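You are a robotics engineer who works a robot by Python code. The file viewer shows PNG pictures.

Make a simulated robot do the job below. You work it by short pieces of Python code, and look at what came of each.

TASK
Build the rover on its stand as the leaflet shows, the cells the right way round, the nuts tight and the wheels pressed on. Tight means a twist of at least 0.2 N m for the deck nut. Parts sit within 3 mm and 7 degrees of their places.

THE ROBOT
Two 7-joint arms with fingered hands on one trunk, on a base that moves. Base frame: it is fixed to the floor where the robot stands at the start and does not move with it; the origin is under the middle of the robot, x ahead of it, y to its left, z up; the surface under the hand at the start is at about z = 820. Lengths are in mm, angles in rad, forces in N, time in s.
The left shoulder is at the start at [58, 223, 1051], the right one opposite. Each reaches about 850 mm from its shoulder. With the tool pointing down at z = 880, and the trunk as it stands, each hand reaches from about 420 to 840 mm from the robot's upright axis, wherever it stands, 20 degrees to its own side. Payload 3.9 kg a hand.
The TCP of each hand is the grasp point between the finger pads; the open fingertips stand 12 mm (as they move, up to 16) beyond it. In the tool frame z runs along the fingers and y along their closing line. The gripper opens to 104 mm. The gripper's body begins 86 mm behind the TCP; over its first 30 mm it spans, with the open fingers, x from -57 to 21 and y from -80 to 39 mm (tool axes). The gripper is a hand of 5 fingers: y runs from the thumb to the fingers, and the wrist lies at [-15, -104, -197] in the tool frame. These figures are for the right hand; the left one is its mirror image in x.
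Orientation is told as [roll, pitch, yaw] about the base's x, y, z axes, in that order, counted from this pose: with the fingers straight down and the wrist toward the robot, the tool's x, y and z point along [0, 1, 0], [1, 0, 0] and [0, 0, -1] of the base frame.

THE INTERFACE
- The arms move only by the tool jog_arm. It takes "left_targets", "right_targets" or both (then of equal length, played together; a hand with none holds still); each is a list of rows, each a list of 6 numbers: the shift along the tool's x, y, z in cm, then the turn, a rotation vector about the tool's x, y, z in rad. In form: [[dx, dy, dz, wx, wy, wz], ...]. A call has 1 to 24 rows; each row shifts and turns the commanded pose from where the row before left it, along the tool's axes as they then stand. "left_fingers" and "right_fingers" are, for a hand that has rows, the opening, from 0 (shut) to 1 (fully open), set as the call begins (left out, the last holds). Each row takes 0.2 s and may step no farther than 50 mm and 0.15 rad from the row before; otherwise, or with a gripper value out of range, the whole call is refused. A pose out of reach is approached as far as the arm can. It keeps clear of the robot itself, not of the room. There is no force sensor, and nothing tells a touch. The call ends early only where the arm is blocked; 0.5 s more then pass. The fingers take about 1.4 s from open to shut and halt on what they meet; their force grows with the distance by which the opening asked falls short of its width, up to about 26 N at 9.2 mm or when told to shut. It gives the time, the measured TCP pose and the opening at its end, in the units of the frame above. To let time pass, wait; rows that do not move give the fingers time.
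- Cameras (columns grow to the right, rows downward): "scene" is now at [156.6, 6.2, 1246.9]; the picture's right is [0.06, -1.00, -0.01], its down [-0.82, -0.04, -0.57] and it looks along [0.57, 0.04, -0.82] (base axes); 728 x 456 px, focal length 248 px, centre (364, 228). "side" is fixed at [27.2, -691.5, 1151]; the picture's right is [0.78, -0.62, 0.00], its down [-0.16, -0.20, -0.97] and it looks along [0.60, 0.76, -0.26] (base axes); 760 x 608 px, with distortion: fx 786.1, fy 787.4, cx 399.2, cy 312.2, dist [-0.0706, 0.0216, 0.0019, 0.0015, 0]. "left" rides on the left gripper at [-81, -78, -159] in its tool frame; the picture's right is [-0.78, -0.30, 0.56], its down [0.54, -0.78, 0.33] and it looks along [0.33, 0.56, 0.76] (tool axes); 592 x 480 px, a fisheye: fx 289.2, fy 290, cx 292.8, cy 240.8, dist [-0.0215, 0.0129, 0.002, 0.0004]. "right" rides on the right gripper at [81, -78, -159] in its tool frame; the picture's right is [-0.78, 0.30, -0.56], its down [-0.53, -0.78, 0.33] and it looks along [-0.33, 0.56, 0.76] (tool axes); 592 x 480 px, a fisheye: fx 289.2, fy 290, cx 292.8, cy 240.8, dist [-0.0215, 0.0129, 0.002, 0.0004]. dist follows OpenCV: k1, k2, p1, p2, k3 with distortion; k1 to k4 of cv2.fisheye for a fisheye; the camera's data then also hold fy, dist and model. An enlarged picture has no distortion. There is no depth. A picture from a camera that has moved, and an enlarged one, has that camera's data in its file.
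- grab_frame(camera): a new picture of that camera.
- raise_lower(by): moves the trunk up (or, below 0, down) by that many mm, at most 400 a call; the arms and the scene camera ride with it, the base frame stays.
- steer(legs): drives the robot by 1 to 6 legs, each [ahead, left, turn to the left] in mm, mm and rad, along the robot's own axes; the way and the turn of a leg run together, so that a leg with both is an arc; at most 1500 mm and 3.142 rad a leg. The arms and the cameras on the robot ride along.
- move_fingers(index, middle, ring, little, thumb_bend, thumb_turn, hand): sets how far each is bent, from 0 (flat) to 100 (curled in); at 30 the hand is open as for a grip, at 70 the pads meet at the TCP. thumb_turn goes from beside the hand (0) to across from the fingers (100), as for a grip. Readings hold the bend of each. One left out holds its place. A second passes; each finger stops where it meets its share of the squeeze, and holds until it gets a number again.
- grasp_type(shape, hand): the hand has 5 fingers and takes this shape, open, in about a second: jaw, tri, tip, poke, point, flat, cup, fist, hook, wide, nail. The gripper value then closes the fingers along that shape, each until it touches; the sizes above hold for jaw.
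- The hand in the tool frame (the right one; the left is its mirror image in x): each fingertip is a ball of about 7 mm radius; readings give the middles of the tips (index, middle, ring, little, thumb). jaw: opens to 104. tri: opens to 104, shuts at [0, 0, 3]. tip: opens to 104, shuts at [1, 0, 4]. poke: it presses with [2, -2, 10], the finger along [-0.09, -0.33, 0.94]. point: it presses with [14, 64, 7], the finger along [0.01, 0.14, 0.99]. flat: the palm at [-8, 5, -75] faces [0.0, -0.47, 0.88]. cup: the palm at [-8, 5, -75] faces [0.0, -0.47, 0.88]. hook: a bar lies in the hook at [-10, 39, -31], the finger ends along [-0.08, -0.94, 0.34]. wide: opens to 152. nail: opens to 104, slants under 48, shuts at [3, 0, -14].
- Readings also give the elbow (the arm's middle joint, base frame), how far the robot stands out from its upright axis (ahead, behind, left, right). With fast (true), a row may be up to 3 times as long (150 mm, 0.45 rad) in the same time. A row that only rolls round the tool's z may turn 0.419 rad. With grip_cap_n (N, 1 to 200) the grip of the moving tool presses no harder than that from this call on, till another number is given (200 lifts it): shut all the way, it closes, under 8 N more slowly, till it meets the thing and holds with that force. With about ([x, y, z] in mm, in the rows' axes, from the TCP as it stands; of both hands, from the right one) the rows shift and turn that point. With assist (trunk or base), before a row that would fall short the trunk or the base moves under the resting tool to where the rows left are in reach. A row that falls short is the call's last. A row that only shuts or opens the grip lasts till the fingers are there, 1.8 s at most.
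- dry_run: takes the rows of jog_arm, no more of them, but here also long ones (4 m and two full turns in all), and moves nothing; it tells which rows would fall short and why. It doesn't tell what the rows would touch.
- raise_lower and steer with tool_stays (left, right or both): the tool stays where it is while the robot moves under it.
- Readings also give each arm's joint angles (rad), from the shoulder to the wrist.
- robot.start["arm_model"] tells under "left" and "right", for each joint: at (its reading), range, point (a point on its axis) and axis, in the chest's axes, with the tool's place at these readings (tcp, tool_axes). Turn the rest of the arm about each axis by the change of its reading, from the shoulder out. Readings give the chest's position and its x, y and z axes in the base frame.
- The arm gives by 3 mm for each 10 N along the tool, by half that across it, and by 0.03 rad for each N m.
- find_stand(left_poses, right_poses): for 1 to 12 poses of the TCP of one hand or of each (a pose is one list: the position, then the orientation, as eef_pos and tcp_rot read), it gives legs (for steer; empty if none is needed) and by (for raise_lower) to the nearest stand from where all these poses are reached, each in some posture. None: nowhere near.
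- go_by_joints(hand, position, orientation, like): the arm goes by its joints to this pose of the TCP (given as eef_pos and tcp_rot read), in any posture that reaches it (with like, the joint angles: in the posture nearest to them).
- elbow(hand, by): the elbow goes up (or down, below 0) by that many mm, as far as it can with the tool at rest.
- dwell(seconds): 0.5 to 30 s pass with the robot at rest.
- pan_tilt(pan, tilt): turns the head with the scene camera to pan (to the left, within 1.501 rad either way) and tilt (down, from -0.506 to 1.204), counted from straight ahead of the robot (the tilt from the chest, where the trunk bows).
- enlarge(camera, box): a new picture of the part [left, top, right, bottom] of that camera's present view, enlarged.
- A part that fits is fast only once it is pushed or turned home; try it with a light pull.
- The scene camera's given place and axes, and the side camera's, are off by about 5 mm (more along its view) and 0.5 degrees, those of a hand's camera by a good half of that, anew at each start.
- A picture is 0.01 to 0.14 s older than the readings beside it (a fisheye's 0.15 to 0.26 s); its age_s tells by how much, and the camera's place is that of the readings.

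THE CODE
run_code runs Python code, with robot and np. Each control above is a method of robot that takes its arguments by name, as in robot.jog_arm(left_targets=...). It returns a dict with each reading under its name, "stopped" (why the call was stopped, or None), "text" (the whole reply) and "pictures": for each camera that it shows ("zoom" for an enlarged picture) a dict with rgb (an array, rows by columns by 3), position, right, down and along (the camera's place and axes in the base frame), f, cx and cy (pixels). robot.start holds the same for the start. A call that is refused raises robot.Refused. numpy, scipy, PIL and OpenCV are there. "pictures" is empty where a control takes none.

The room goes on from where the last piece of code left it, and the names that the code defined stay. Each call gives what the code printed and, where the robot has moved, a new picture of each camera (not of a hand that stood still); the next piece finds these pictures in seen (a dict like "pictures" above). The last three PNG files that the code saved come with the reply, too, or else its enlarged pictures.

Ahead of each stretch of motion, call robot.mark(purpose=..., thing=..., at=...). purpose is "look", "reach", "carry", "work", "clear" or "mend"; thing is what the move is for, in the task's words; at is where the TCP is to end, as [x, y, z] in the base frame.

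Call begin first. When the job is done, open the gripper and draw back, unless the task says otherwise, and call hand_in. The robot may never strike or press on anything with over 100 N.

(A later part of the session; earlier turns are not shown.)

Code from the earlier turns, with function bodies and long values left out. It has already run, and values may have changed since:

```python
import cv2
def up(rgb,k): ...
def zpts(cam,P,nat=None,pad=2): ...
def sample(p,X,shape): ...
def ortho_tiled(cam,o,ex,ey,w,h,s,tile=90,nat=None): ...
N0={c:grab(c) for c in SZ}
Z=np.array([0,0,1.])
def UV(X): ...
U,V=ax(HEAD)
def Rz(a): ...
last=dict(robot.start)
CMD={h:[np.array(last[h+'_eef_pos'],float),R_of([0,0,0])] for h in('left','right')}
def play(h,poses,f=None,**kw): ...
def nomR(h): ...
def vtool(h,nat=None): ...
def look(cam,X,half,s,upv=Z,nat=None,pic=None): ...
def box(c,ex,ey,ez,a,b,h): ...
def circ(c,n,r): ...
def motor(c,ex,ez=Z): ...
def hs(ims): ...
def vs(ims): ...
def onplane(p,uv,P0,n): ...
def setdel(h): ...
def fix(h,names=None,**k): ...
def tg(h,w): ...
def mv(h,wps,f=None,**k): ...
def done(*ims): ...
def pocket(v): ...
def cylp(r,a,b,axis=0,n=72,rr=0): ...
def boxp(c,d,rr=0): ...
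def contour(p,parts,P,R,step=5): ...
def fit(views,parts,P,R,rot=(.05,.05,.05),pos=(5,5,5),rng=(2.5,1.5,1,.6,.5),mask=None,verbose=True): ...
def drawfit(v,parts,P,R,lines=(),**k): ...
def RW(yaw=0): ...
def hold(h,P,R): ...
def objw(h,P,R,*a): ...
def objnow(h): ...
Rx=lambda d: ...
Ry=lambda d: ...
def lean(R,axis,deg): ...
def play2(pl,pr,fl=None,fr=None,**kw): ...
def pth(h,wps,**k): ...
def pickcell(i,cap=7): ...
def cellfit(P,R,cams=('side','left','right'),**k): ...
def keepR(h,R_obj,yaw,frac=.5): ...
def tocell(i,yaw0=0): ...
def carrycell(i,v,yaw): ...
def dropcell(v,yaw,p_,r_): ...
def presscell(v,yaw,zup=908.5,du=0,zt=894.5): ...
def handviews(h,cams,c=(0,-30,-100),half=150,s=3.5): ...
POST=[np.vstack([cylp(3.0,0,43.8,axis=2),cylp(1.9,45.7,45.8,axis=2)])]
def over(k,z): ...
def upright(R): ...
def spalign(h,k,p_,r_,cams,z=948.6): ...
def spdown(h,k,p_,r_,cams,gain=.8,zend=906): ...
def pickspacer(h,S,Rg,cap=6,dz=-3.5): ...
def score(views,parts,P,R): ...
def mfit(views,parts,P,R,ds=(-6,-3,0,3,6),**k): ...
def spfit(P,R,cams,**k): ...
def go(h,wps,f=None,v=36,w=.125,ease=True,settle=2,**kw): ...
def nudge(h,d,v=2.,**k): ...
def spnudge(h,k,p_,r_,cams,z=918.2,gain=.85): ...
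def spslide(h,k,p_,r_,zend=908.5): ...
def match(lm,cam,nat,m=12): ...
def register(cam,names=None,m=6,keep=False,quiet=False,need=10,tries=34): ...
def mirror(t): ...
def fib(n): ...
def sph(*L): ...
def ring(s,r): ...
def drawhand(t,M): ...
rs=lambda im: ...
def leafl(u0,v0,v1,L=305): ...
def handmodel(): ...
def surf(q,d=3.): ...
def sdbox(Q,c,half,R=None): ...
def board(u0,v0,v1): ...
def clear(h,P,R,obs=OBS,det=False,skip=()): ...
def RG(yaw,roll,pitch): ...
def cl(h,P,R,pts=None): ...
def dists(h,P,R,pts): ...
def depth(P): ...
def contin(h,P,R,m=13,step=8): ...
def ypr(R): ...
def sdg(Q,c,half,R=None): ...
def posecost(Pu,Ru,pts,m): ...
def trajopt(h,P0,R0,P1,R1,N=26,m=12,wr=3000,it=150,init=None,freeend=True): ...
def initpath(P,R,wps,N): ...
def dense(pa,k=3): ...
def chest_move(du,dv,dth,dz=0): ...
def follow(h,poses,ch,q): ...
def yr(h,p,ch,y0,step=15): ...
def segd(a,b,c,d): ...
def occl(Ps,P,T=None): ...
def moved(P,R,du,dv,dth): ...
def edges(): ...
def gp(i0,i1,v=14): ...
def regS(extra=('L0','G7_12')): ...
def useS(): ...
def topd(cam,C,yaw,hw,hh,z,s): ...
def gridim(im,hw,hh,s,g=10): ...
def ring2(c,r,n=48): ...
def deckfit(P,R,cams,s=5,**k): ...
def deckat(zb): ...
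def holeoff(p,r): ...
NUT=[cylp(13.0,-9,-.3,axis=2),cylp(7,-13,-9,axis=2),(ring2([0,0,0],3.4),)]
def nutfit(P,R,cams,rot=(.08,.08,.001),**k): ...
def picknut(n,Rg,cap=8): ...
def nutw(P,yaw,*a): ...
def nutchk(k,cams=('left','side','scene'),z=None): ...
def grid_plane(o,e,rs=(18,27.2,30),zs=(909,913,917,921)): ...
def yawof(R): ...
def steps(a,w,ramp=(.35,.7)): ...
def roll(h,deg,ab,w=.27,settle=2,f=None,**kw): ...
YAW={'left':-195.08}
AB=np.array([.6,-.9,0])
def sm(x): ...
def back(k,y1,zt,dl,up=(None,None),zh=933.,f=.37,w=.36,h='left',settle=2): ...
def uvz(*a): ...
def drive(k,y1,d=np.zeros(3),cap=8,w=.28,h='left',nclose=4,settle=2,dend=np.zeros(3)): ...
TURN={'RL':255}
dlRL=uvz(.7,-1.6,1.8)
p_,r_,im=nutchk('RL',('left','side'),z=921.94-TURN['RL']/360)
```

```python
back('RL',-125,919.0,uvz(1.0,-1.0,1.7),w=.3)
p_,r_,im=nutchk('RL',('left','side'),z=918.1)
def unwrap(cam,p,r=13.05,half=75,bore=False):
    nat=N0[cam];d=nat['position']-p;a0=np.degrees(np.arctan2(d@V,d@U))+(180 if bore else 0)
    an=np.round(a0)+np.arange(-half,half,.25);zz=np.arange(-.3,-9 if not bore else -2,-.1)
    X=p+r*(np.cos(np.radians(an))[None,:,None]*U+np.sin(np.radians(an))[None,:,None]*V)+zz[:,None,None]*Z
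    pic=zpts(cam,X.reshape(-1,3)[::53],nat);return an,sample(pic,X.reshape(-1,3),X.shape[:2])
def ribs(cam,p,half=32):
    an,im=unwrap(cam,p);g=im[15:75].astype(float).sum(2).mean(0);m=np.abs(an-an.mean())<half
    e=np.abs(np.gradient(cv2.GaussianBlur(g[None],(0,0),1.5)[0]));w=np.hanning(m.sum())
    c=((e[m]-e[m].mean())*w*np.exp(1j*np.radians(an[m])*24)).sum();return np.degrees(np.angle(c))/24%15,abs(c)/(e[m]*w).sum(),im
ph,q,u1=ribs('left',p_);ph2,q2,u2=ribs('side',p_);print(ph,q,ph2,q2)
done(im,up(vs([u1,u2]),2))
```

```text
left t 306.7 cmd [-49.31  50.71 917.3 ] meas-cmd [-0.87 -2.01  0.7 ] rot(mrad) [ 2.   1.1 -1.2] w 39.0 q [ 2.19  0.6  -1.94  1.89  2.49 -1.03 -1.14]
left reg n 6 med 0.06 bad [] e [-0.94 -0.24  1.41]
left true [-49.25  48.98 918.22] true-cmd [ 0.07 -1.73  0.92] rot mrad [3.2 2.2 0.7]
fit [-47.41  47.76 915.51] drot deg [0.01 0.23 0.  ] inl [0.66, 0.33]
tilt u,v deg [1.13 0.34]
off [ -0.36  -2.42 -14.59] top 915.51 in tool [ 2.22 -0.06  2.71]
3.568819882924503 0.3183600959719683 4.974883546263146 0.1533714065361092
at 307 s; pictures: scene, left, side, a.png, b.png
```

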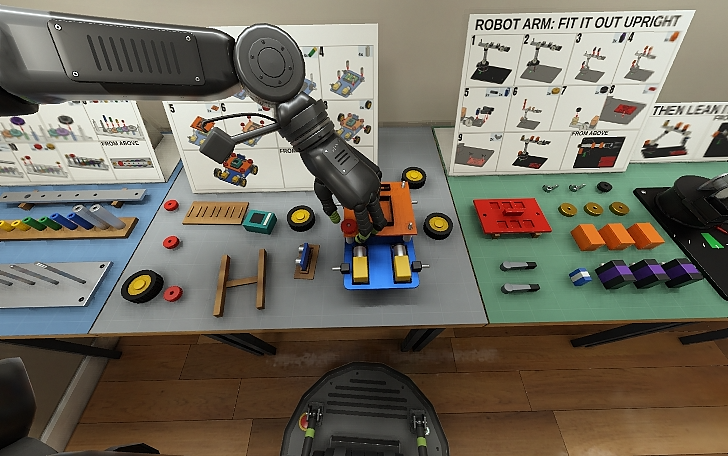

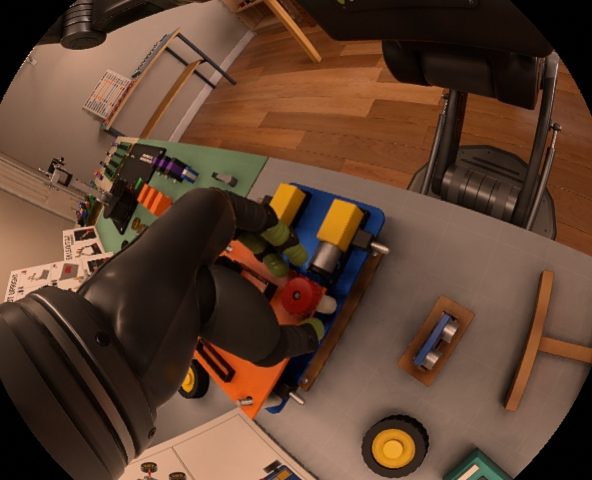

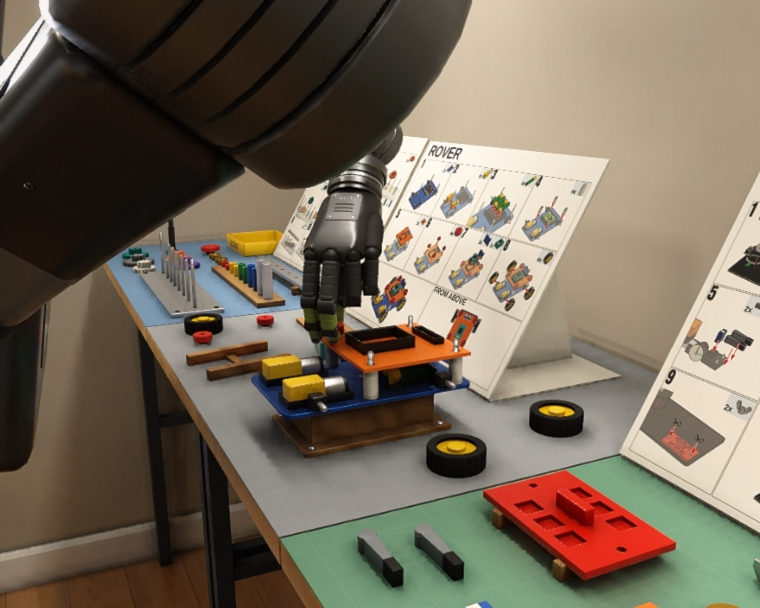

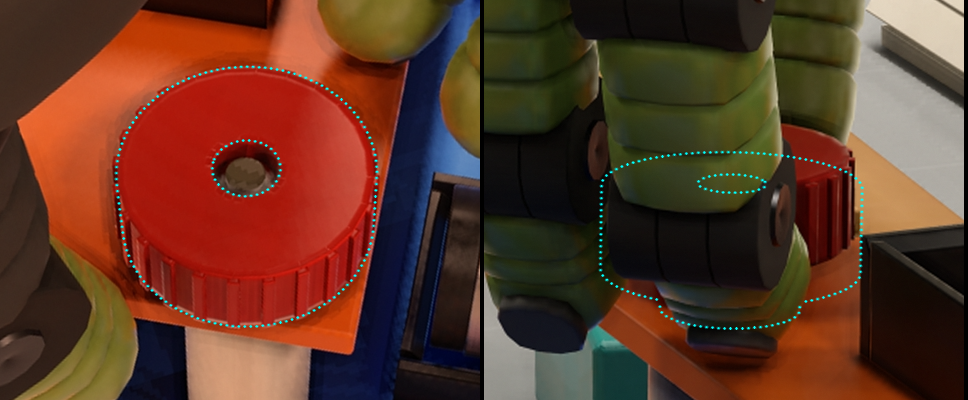

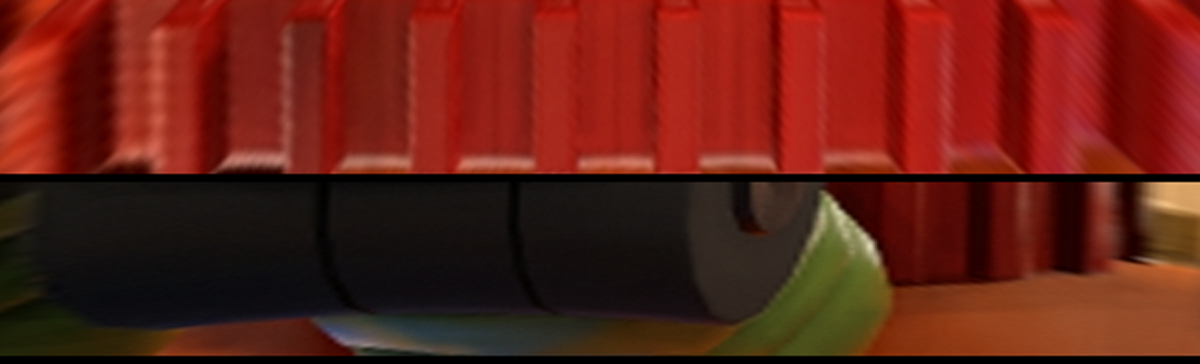

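```python
def nutL(k,z,cam='left'):
    v=look(cam,over(k,z-5),(24,20),10);p,r=fit([v],NUT,over(k,z),RW(),rot=(.001,.001,.001),pos=(2,2,.02),verbose=False);return p
def polar(cam,p,r0=2.2,r1=5,dz=0):
    an=np.arange(0,360,.5);rr=np.arange(r0,r1,.04)
    X=p+rr[:,None,None]*(np.cos(np.radians(an))[None,:,None]*U+np.sin(np.radians(an))[None,:,None]*V)+dz*Z
    pic=zpts(cam,X.reshape(-1,3)[::53],N0[cam]);return sample(pic,X.reshape(-1,3),X.shape[:2])
def stretch(im):
    g=im.astype(float).sum(2);lo,hi=np.percentile(g,[2,99.5]);return np.repeat(np.clip((g-lo)/(hi-lo)*255,0,255)[...,None],3,2).astype(np.uint8)
register('scene')
p_=nutL('RL',918.1);print(UV(p_));print(ribs('left',p_)[:2]);ps_=nutL('RL',918.1,'scene');print(UV(ps_),ribs('scene',ps_)[:2])
def face(cam,p,hw=15,s=20):
    return ortho_tiled(cam,p+hw*U+hw*V,-V,-U,2*hw,2*hw,s,90,N0[cam])
done(hs([face('left',p_),face('scene',ps_)]),up(vs([stretch(polar('left',p_)),stretch(polar('scene',ps_))]),2))
```

```text
scene reg n 10 med 0.06 bad [] e [ 0.19 -0.1  -0.32]
[-48.06  49.48 918.1 ]
(np.float64(2.0959794948096397), np.float64(0.3321431018333164))
[-47.71  49.6  918.1 ] (np.float64(8.662230320641505), np.float64(0.4152907228185727))
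at 307 s; pictures: a.png, b.png
```

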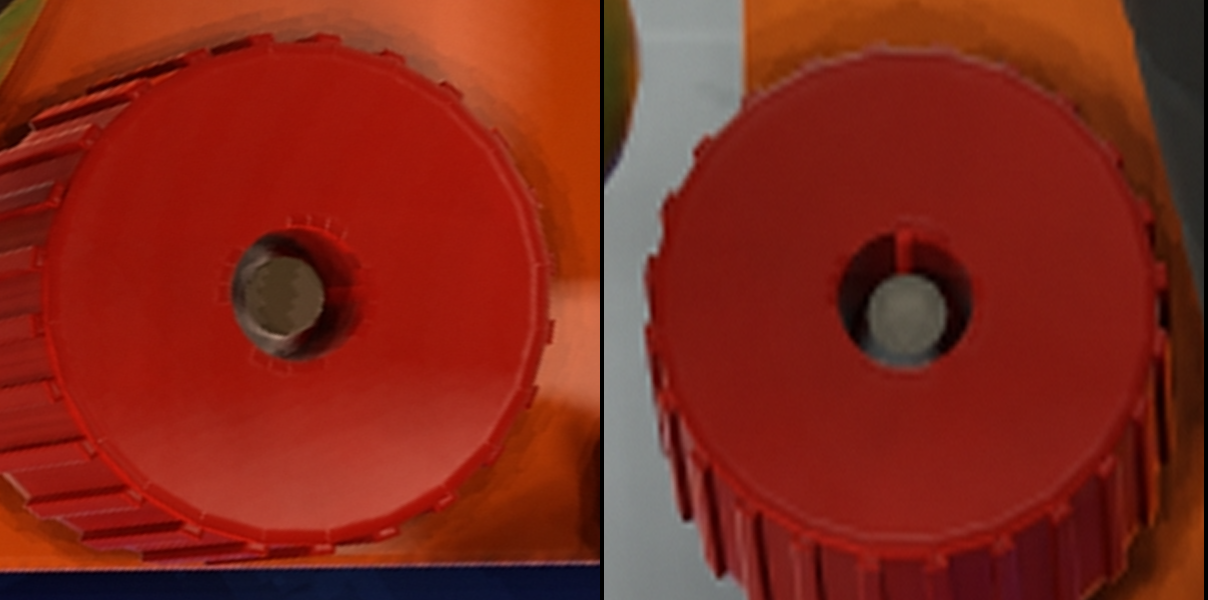

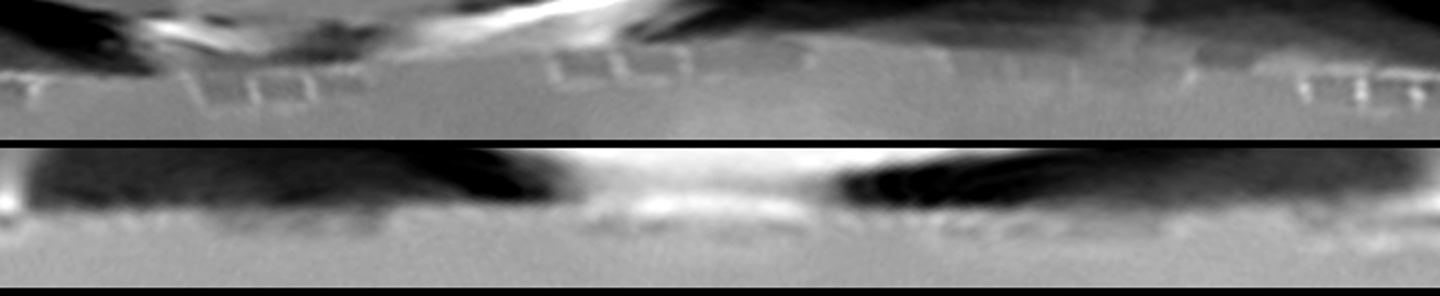

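```python
def twist(k,z,tag=''):
    fix('left');p=nutL(k,z);ph,q,u=ribs('left',p);Pt,Rt=vtool('left');y=yawof(Rt)
    print(tag,'nut',UV(p),'rib',round(ph,1),round(q,2),'hand yaw',round(y,2),'cmd',round(yawof(CMD['left'][1]),2),'tips',last['left_fingertips'][0],last['left_fingertips'][1],last['left_fingertips'][4])
    return p,vs([u,stretch(polar('left',p))])
_,i0=twist('RL',918.1,'before')
drive('RL',-187,uvz(.6,.4,.5),cap=18,w=.15,nclose=5,settle=3)
p_,i1=twist('RL',917.95,'after')
done(up(vs([i0,i1]),2),face('left',p_))
```

```text
left true [-49.24  48.98 918.22] true-cmd [ 0.07 -1.73  0.92] rot mrad [3.2 2.2 0.7]
before nut [-48.06  49.49 918.1 ] rib 2.1 0.33 hand yaw -124.96 cmd -125.0 tips [-8.6, 25.7, 4.5] [10.0, 25.6, 3.9] [0.0, -26.8, 3.2]
left t 311.4 cmd [-48.52  52.21 917.8 ] meas-cmd [-0.2  -1.76  1.4 ] rot(mrad) [ 1.1  0.9 -3.2] w 18.4 q [ 2.05  0.3  -1.78  1.58  2.47 -1.71 -1.94]
left reg n 10 med 0.04 bad [] e [0.19 2.73 0.23]
left true [-47.43  50.45 919.07] true-cmd [ 1.1  -1.77  1.27] rot mrad [ 3.   1.9 -3.3]
after nut [-46.98  49.18 917.95] rib 5.0 0.3 hand yaw 172.81 cmd 173.0 tips [-9.2, 13.4, 4.0] [9.2, 14.4, 3.4] [0.0, -17.9, 1.6]
at 311 s; pictures: scene, left, side, a.png, b.png
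```

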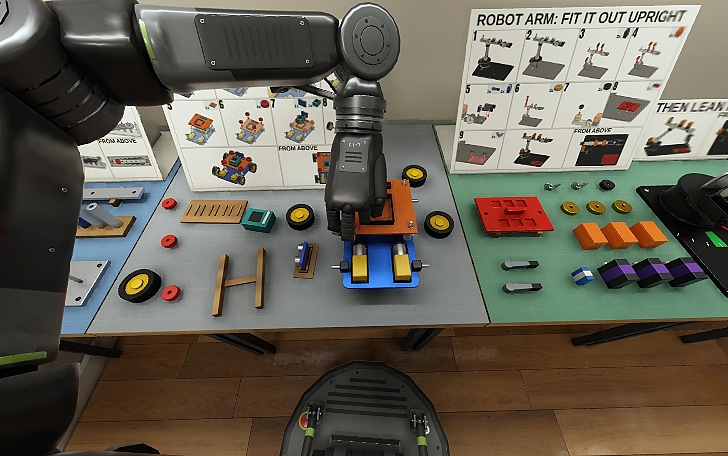

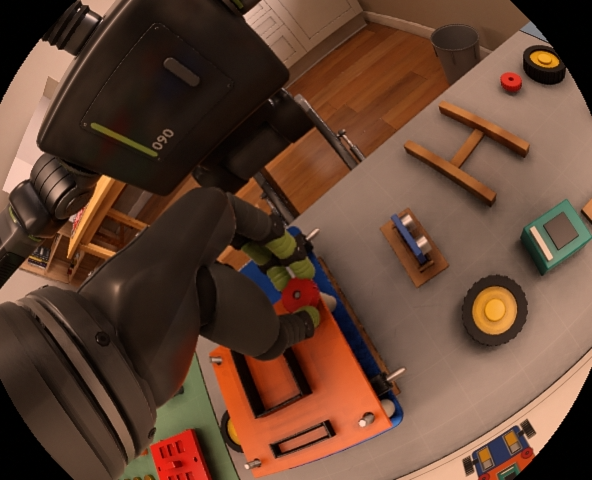

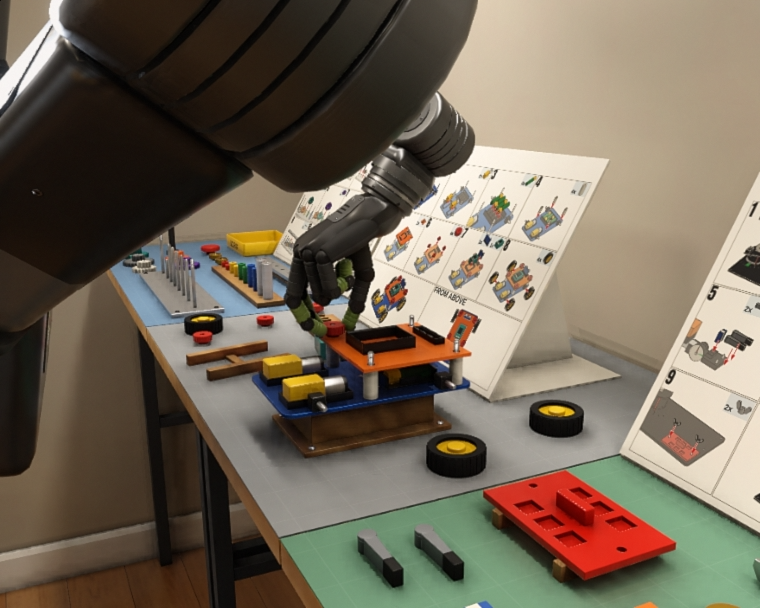

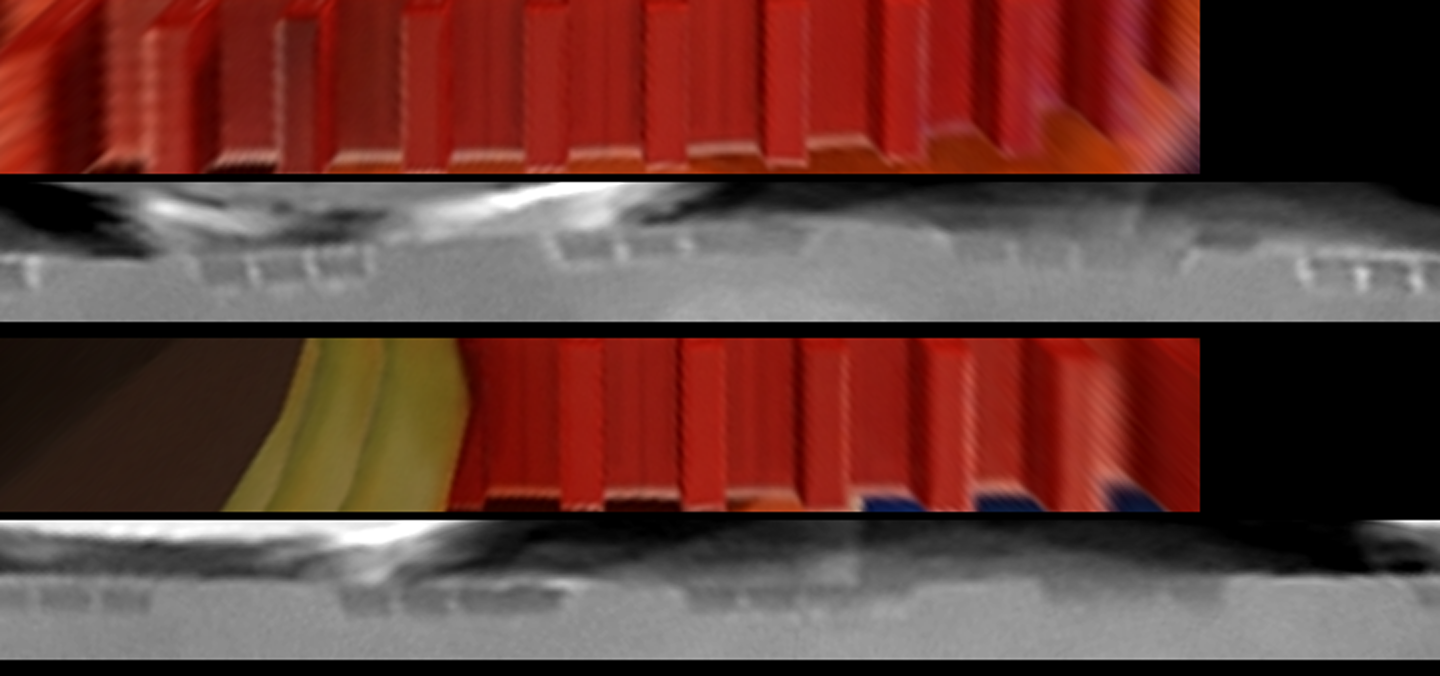

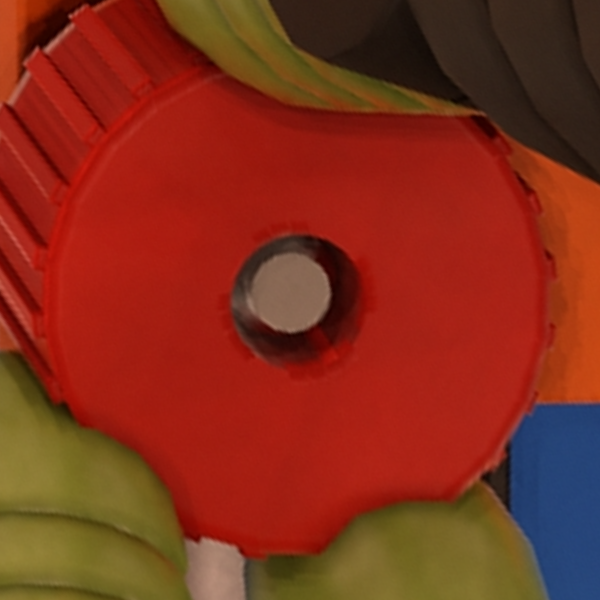

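```python
def more(k,y1,w=.12,h='left',settle=3,**kw):
    c0,R0=CMD[h];y0=YAW[h];a0=c0+R0@AB;ps=[]
    for y in y0+np.degrees(np.cumsum(steps(np.radians(y1-y0),w,(.5,)))):
        R=Rz(np.radians(y-y0))@R0;ps.append((a0-R@AB,R))
    YAW[h]=y1;TURN[k]+=y0-y1
    return play(h,ps+[ps[-1]]*settle,**kw)
more('RL',-217)
p_,i2=twist('RL',917.9,'after')
done(up(vs([i1,i2]),2),face('left',p_))
```

```text
left t 313.3 cmd [-48.06  52.53 917.8 ] meas-cmd [-0.26 -0.15 -1.5 ] rot(mrad) [ 0.6 -4.2  3.4] w 16.8 q [ 2.02  0.19 -1.74  1.57  2.31 -1.92 -2.3 ]
left reg n 10 med 0.04 bad [] e [-0.51  2.5  -2.71]
left true [-46.88  51.23 918.65] true-cmd [ 1.19 -1.3   0.85] rot mrad [ 3.3 -5.5  1.2]
after nut [-47.33  49.34 917.9 ] rib 9.1 0.23 hand yaw 143.07 cmd 143.0 tips [-8.6, 12.5, 4.8] [9.2, 14.4, 3.4] [0.0, -17.9, 1.6]
at 313 s; pictures: scene, left, side, a.png, b.png
```

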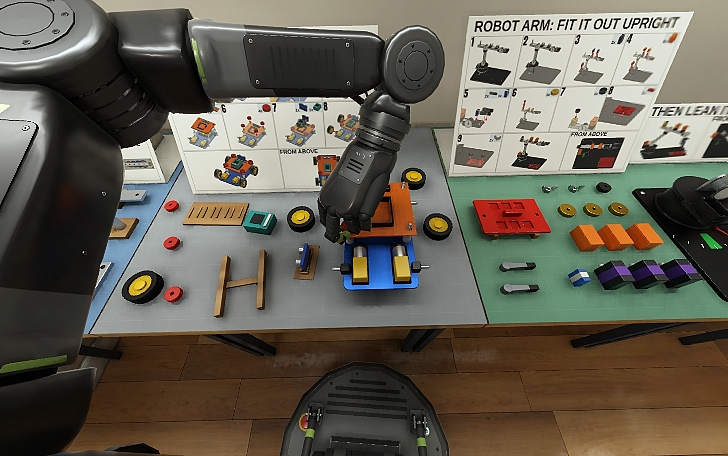

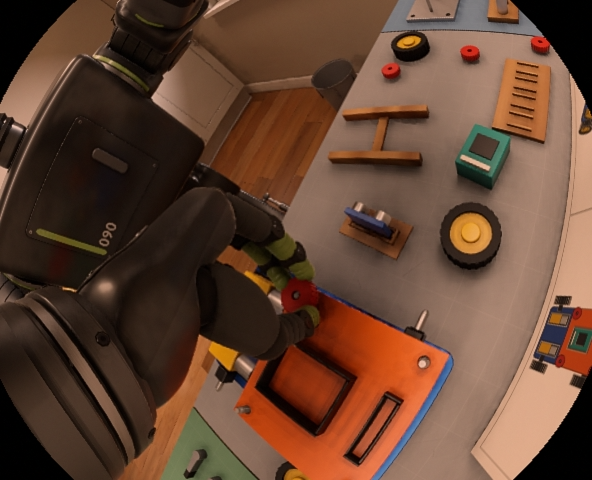

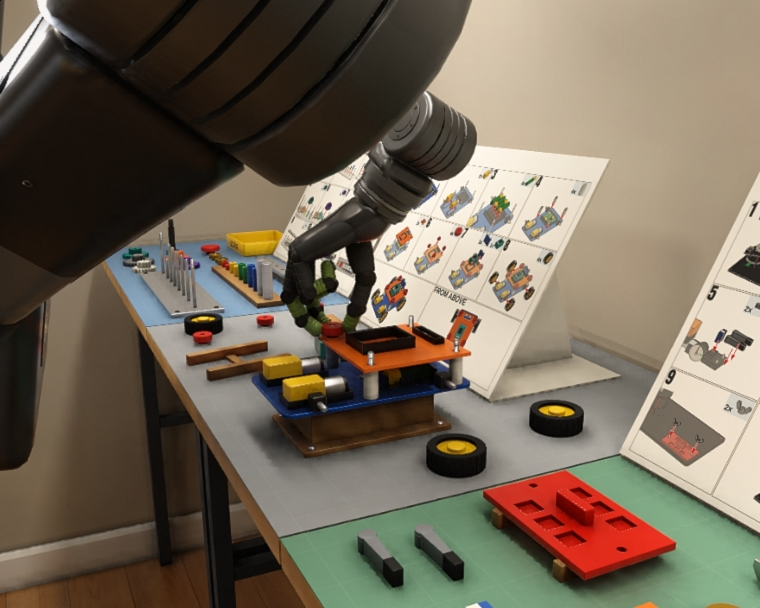

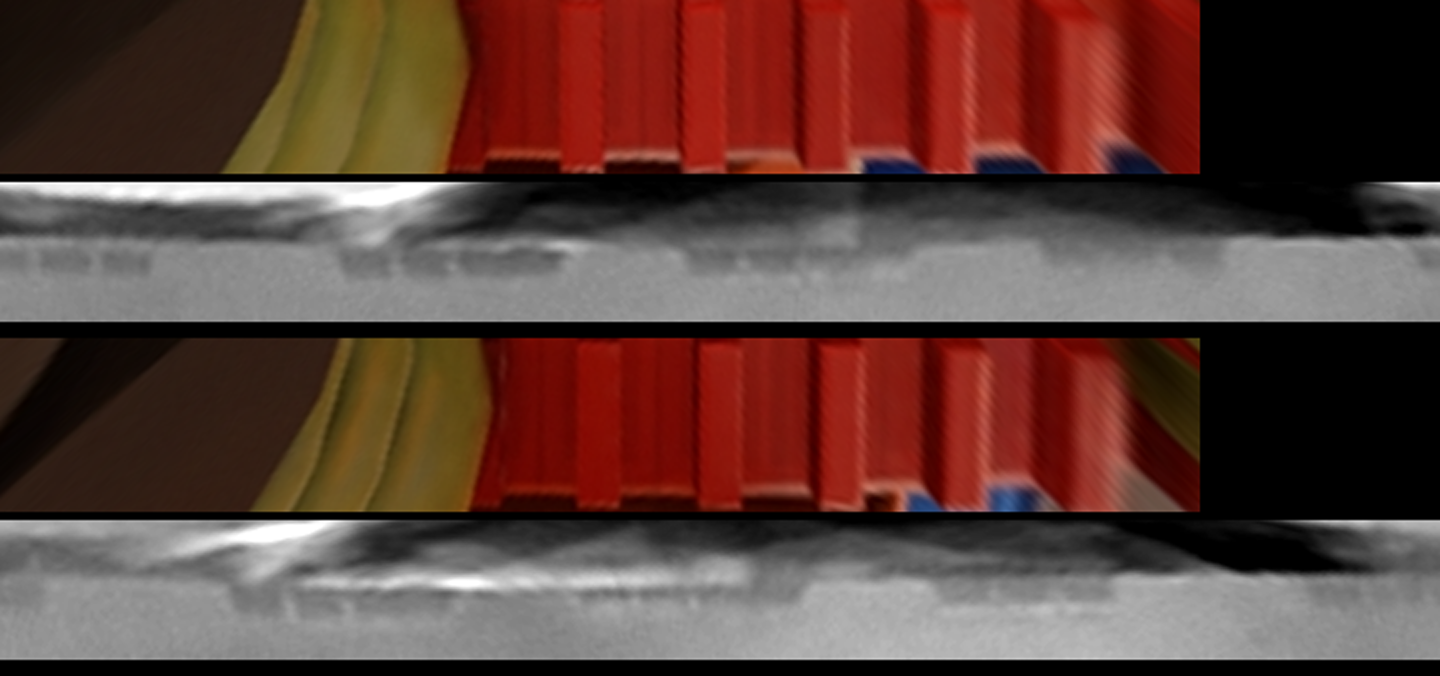

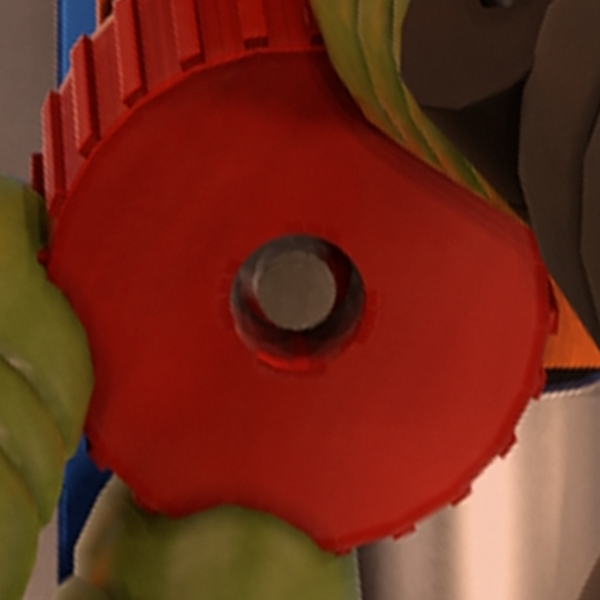

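```python
register('side')
p_,r_,im=nutchk('RL',('left','side'),z=917.9)
v=look('side',over('RL',908),(24,14),28)
done(im,v['rgb'])
```

```text
side reg n 10 med 0.06 bad [] e [ 0.65 -0.23  0.15]
left true [-46.87  51.22 918.65] true-cmd [ 1.19 -1.31  0.85] rot mrad [ 3.3 -5.5  1.2]
fit [-47.4   49.37 917.87] drot deg [-0.07 -0.08  0.  ] inl [0.44, 0.43]
tilt u,v deg [-0.91  0.57]
off [  0.11  -0.86 -12.22] top 917.87 in tool [ 1.8  -0.69  0.77]
at 313 s; pictures: a.png, b.png
```

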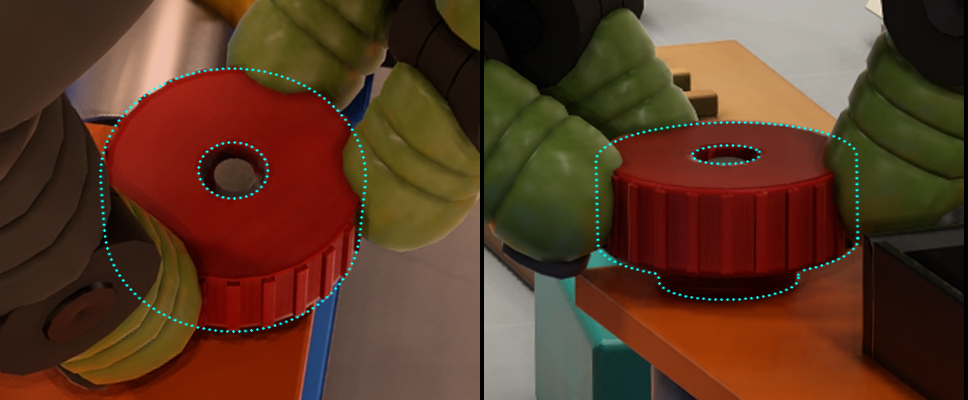

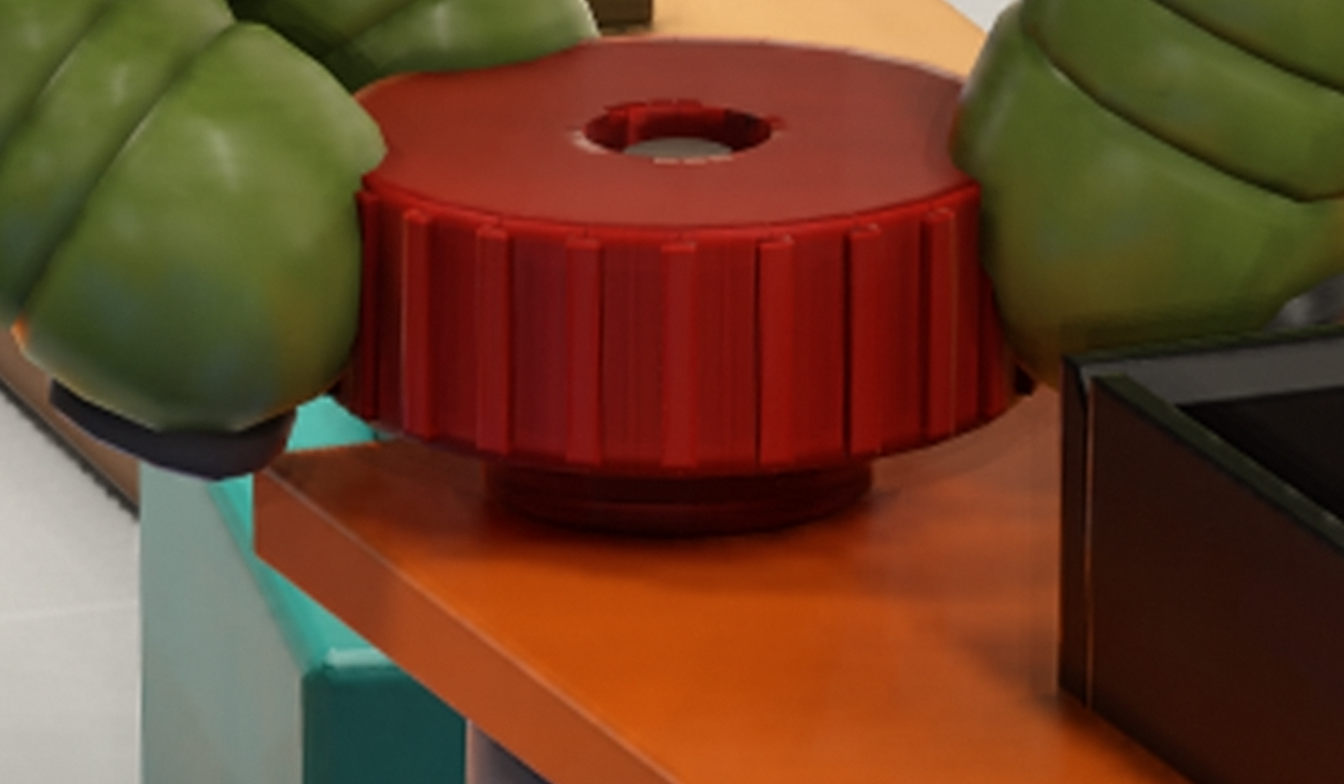

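```python
def postchk(ks=('FL','FR','RR'),cams=('left','side')):
    for k in ks:
        vw=[look(c,over(k,912),(9,10),14) for c in cams]
        p,r=fit(vw,POST,over(k,917.1),RW(),rot=(.001,.001,.001),pos=(2,2,.3),verbose=False);print(k,(UV(p)-UV(over(k,917.1))).round(2),end='; ')
    print();return hs([drawfit(v,POST,p,r) for v in vw])
print([np.ptp(q if not isinstance(q,tuple) else q[0],axis=0) for q in POST],[ (q if not isinstance(q,tuple) else q[0]).max(0) for q in POST])
im=postchk();done(im)
```

```text
[array([ 6. ,  6. , 45.8])] [array([ 3. ,  3. , 45.8])]
FL [-0.69 -1.34  0.09]; FR [ 1.56 -0.48  0.08]; RR [ 2.1  -0.06  0.04];
at 313 s; pictures: a.png
```

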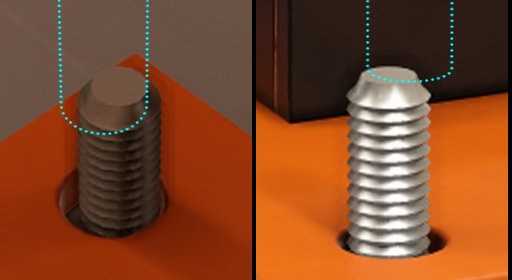

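```python
PTIP=[np.vstack([ring2([0,0,0],1.9),ring2([0,0,-2],2.9),ring2([0,0,-9],2.9)]),(ring2([0,0,0],1.9),)]
def postchk(ks=('FL','FR','RR'),cams=('left','side')):
    ims=[]
    for k in ks:
        vw=[look(c,over(k,912),(9,10),14) for c in cams]
        p,r=fit(vw,PTIP,over(k,917.1),RW(),rot=(.001,.001,.001),pos=(2,2,.3),rng=(1.5,1,.6,.5),verbose=False);print(k,(UV(p)-UV(over(k,917.1))).round(2),end='; ');ims+=[drawfit(v,PTIP,p,r) for v in vw]
    print();return hs(ims)
im=postchk();done(im)
```

```text
FL [ 0.22  0.04 -0.16]; FR [ 0.03 -0.67  0.1 ]; RR [ 0.17 -0.64  0.02];
at 313 s; pictures: a.png
```

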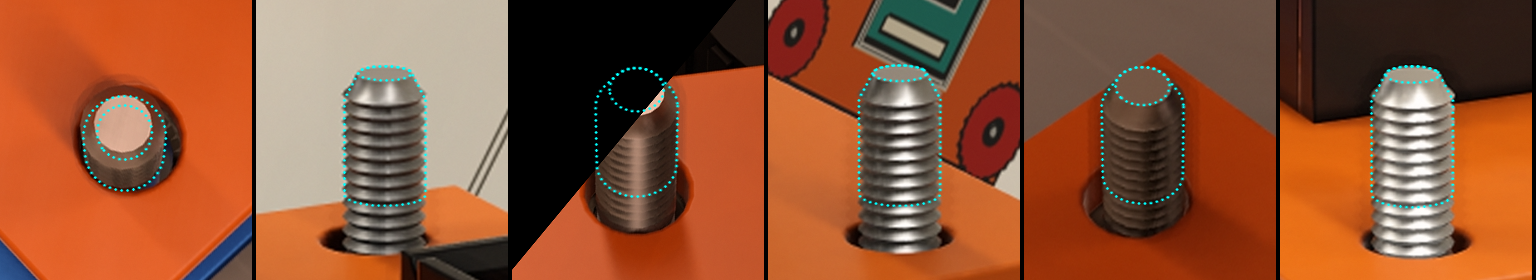

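```python
back('RL',-125,918.8,uvz(.2,-.9,1.0),w=.3)
p_,i0=twist('RL',917.87,'before')
drive('RL',-175,cap=18,w=.15,nclose=5,settle=3)
p_,i1=twist('RL',917.8,'after')
done(up(vs([i0,i1]),2),postchk())
```

```text
left t 317.1 cmd [-48.51  50.61 917.8 ] meas-cmd [-0.74 -1.5   1.1 ] rot(mrad) [ 3.3 -2.3 -1.2] w 37.0 q [ 2.19  0.6  -1.94  1.88  2.49 -1.03 -1.14]
left reg n 7 med 0.06 bad [] e [ 0.17 -0.26  1.3 ]
left true [-48.11  48.86 919.11] true-cmd [ 0.41 -1.76  1.31] rot mrad [ 4.4 -0.  -0.6]
before nut [-47.38  49.47 917.87] rib 6.4 0.28 hand yaw -125.04 cmd -125.0 tips [-8.8, 26.0, 4.4] [9.2, 25.5, 4.4] [0.3, -27.3, 3.1]
left t 321.8 cmd [-48.45  51.53 917.8 ] meas-cmd [-0.35 -2.12  0.4 ] rot(mrad) [ 0.5 -6.   3.3] w 16.3 q [ 2.04  0.36 -1.79  1.61  2.48 -1.59 -1.8 ]
left reg n 10 med 0.07 bad [] e [-1.38  2.19 -0.43]
left true [-46.91  49.   918.97] true-cmd [ 1.55 -2.52  1.17] rot mrad [ 0.3 -5.3  3.6]
after nut [-47.02  50.08 917.8 ] rib 6.7 0.2 hand yaw -174.79 cmd -175.0 tips [-8.1, 15.1, 3.4] [9.1, 13.7, 3.1] [-2.2, -16.9, 3.1]
FL [ 0.38 -0.65 -0.01]; FR [-0.25 -0.73  0.08]; RR [-0.12  0.13 -0.05];
at 322 s; pictures: scene, left, side, a.png, b.png
```

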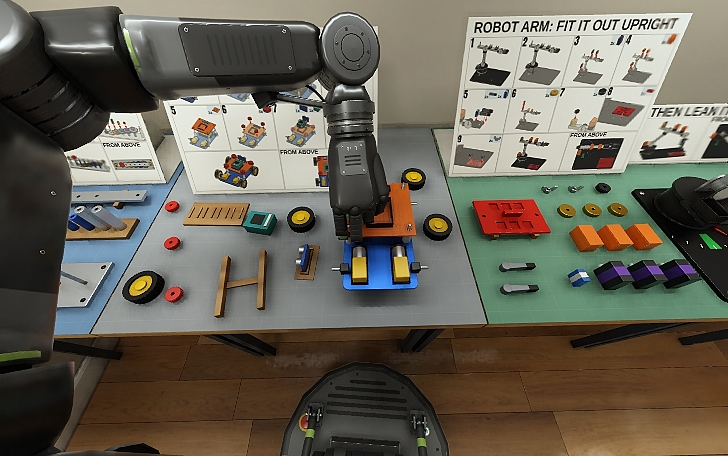

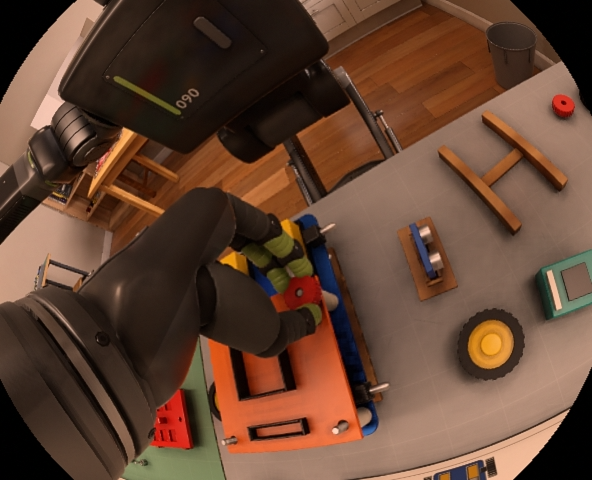

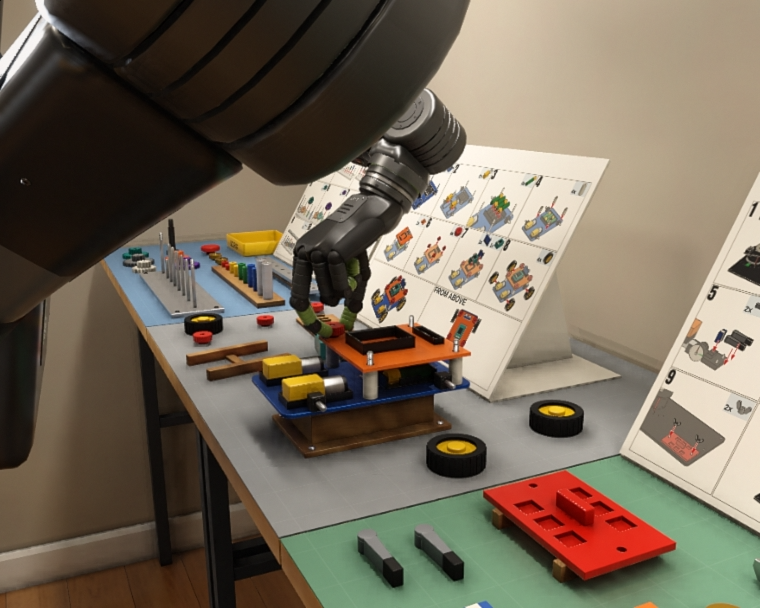

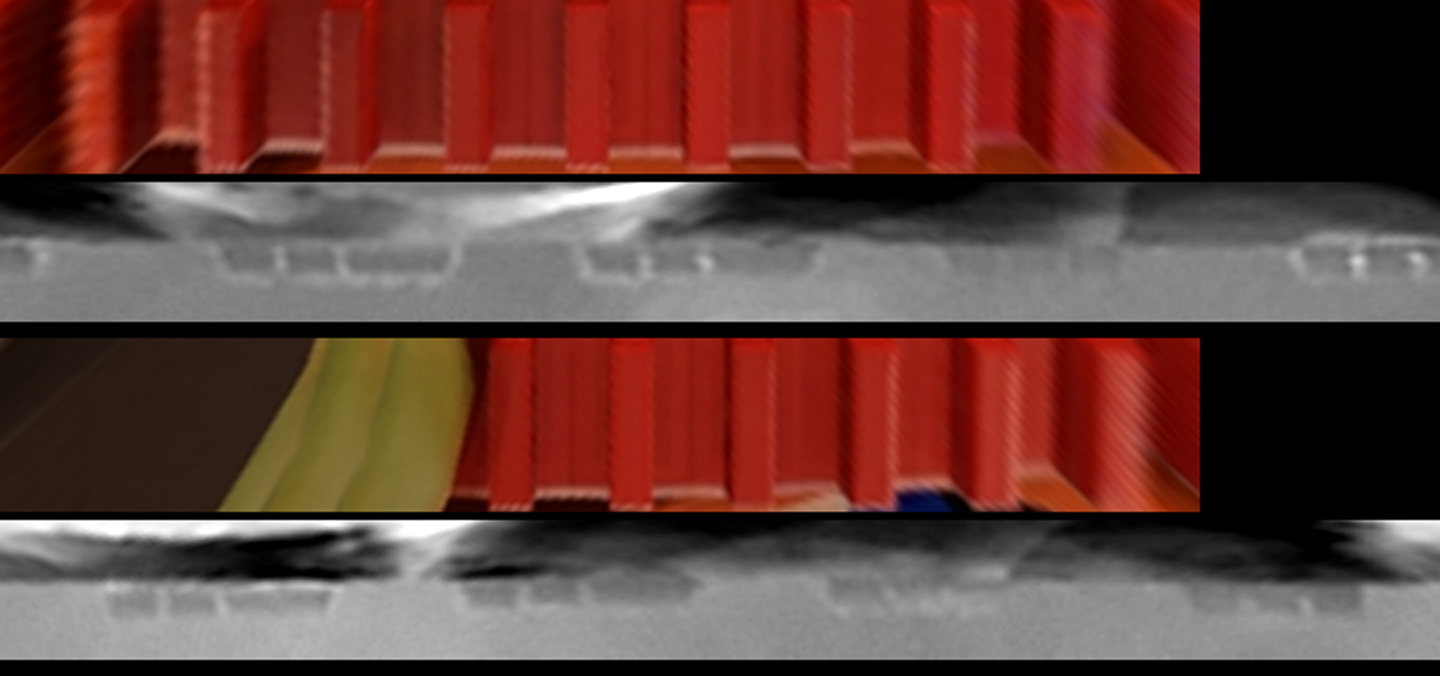

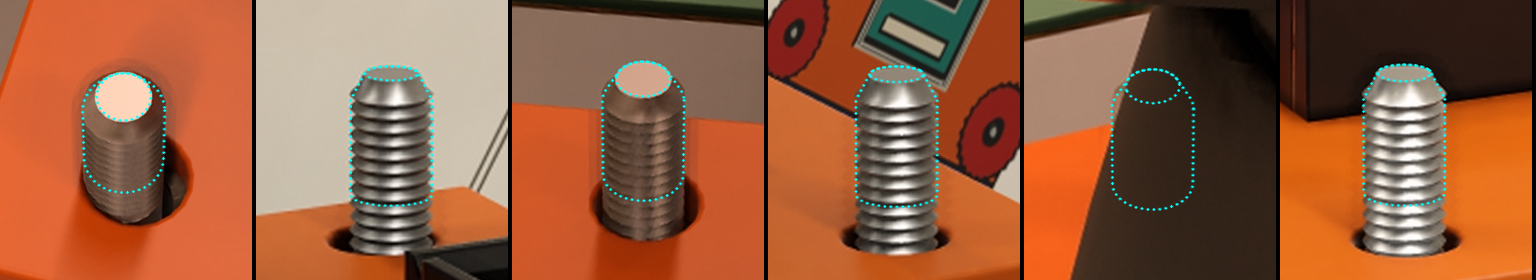

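```python
def more2(k,y1,cap,w=.1,h='left',settle=3):
    c0,R0=CMD[h];y0=YAW[h];a0=c0+R0@AB;ps=[(c0+.02*Z,R0),(c0,R0)]
    for y in y0+np.degrees(np.cumsum(steps(np.radians(y1-y0),w,(.5,)))):
        R=Rz(np.radians(y-y0))@R0;ps.append((a0-R@AB,R))
    YAW[h]=y1;TURN[k]+=y0-y1
    return play(h,ps+[ps[-1]]*settle,0,grip_cap_n=cap)
more2('RL',-200,26)
p_,i2=twist('RL',917.8,'after')
done(up(vs([i1,i2]),2),postchk(('FL','FR')))
```

```text
left t 324.1 cmd [-48.15  51.88 917.8 ] meas-cmd [-0.74 -2.59  0.3 ] rot(mrad) [ 1.8 -3.8  6.7] w 14.5 q [ 2.05  0.24 -1.77  1.56  2.42 -1.8  -2.1 ]
left reg n 10 med 0.04 bad [] e [-0.3   2.43 -1.05]
left true [-47.02  48.84 918.94] true-cmd [ 1.12 -3.04  1.14] rot mrad [ 1.2 -2.7  5.2]
after nut [-46.9   50.05 917.8 ] rib 14.2 0.18 hand yaw 160.3 cmd 160.0 tips [-8.6, 14.6, 3.9] [9.0, 12.7, 4.0] [-0.7, -16.8, 3.0]
FL [ 0.43 -0.55 -0.04]; FR [-0.22 -0.68  0.06];
at 324 s; pictures: scene, left, side, a.png, b.png
```

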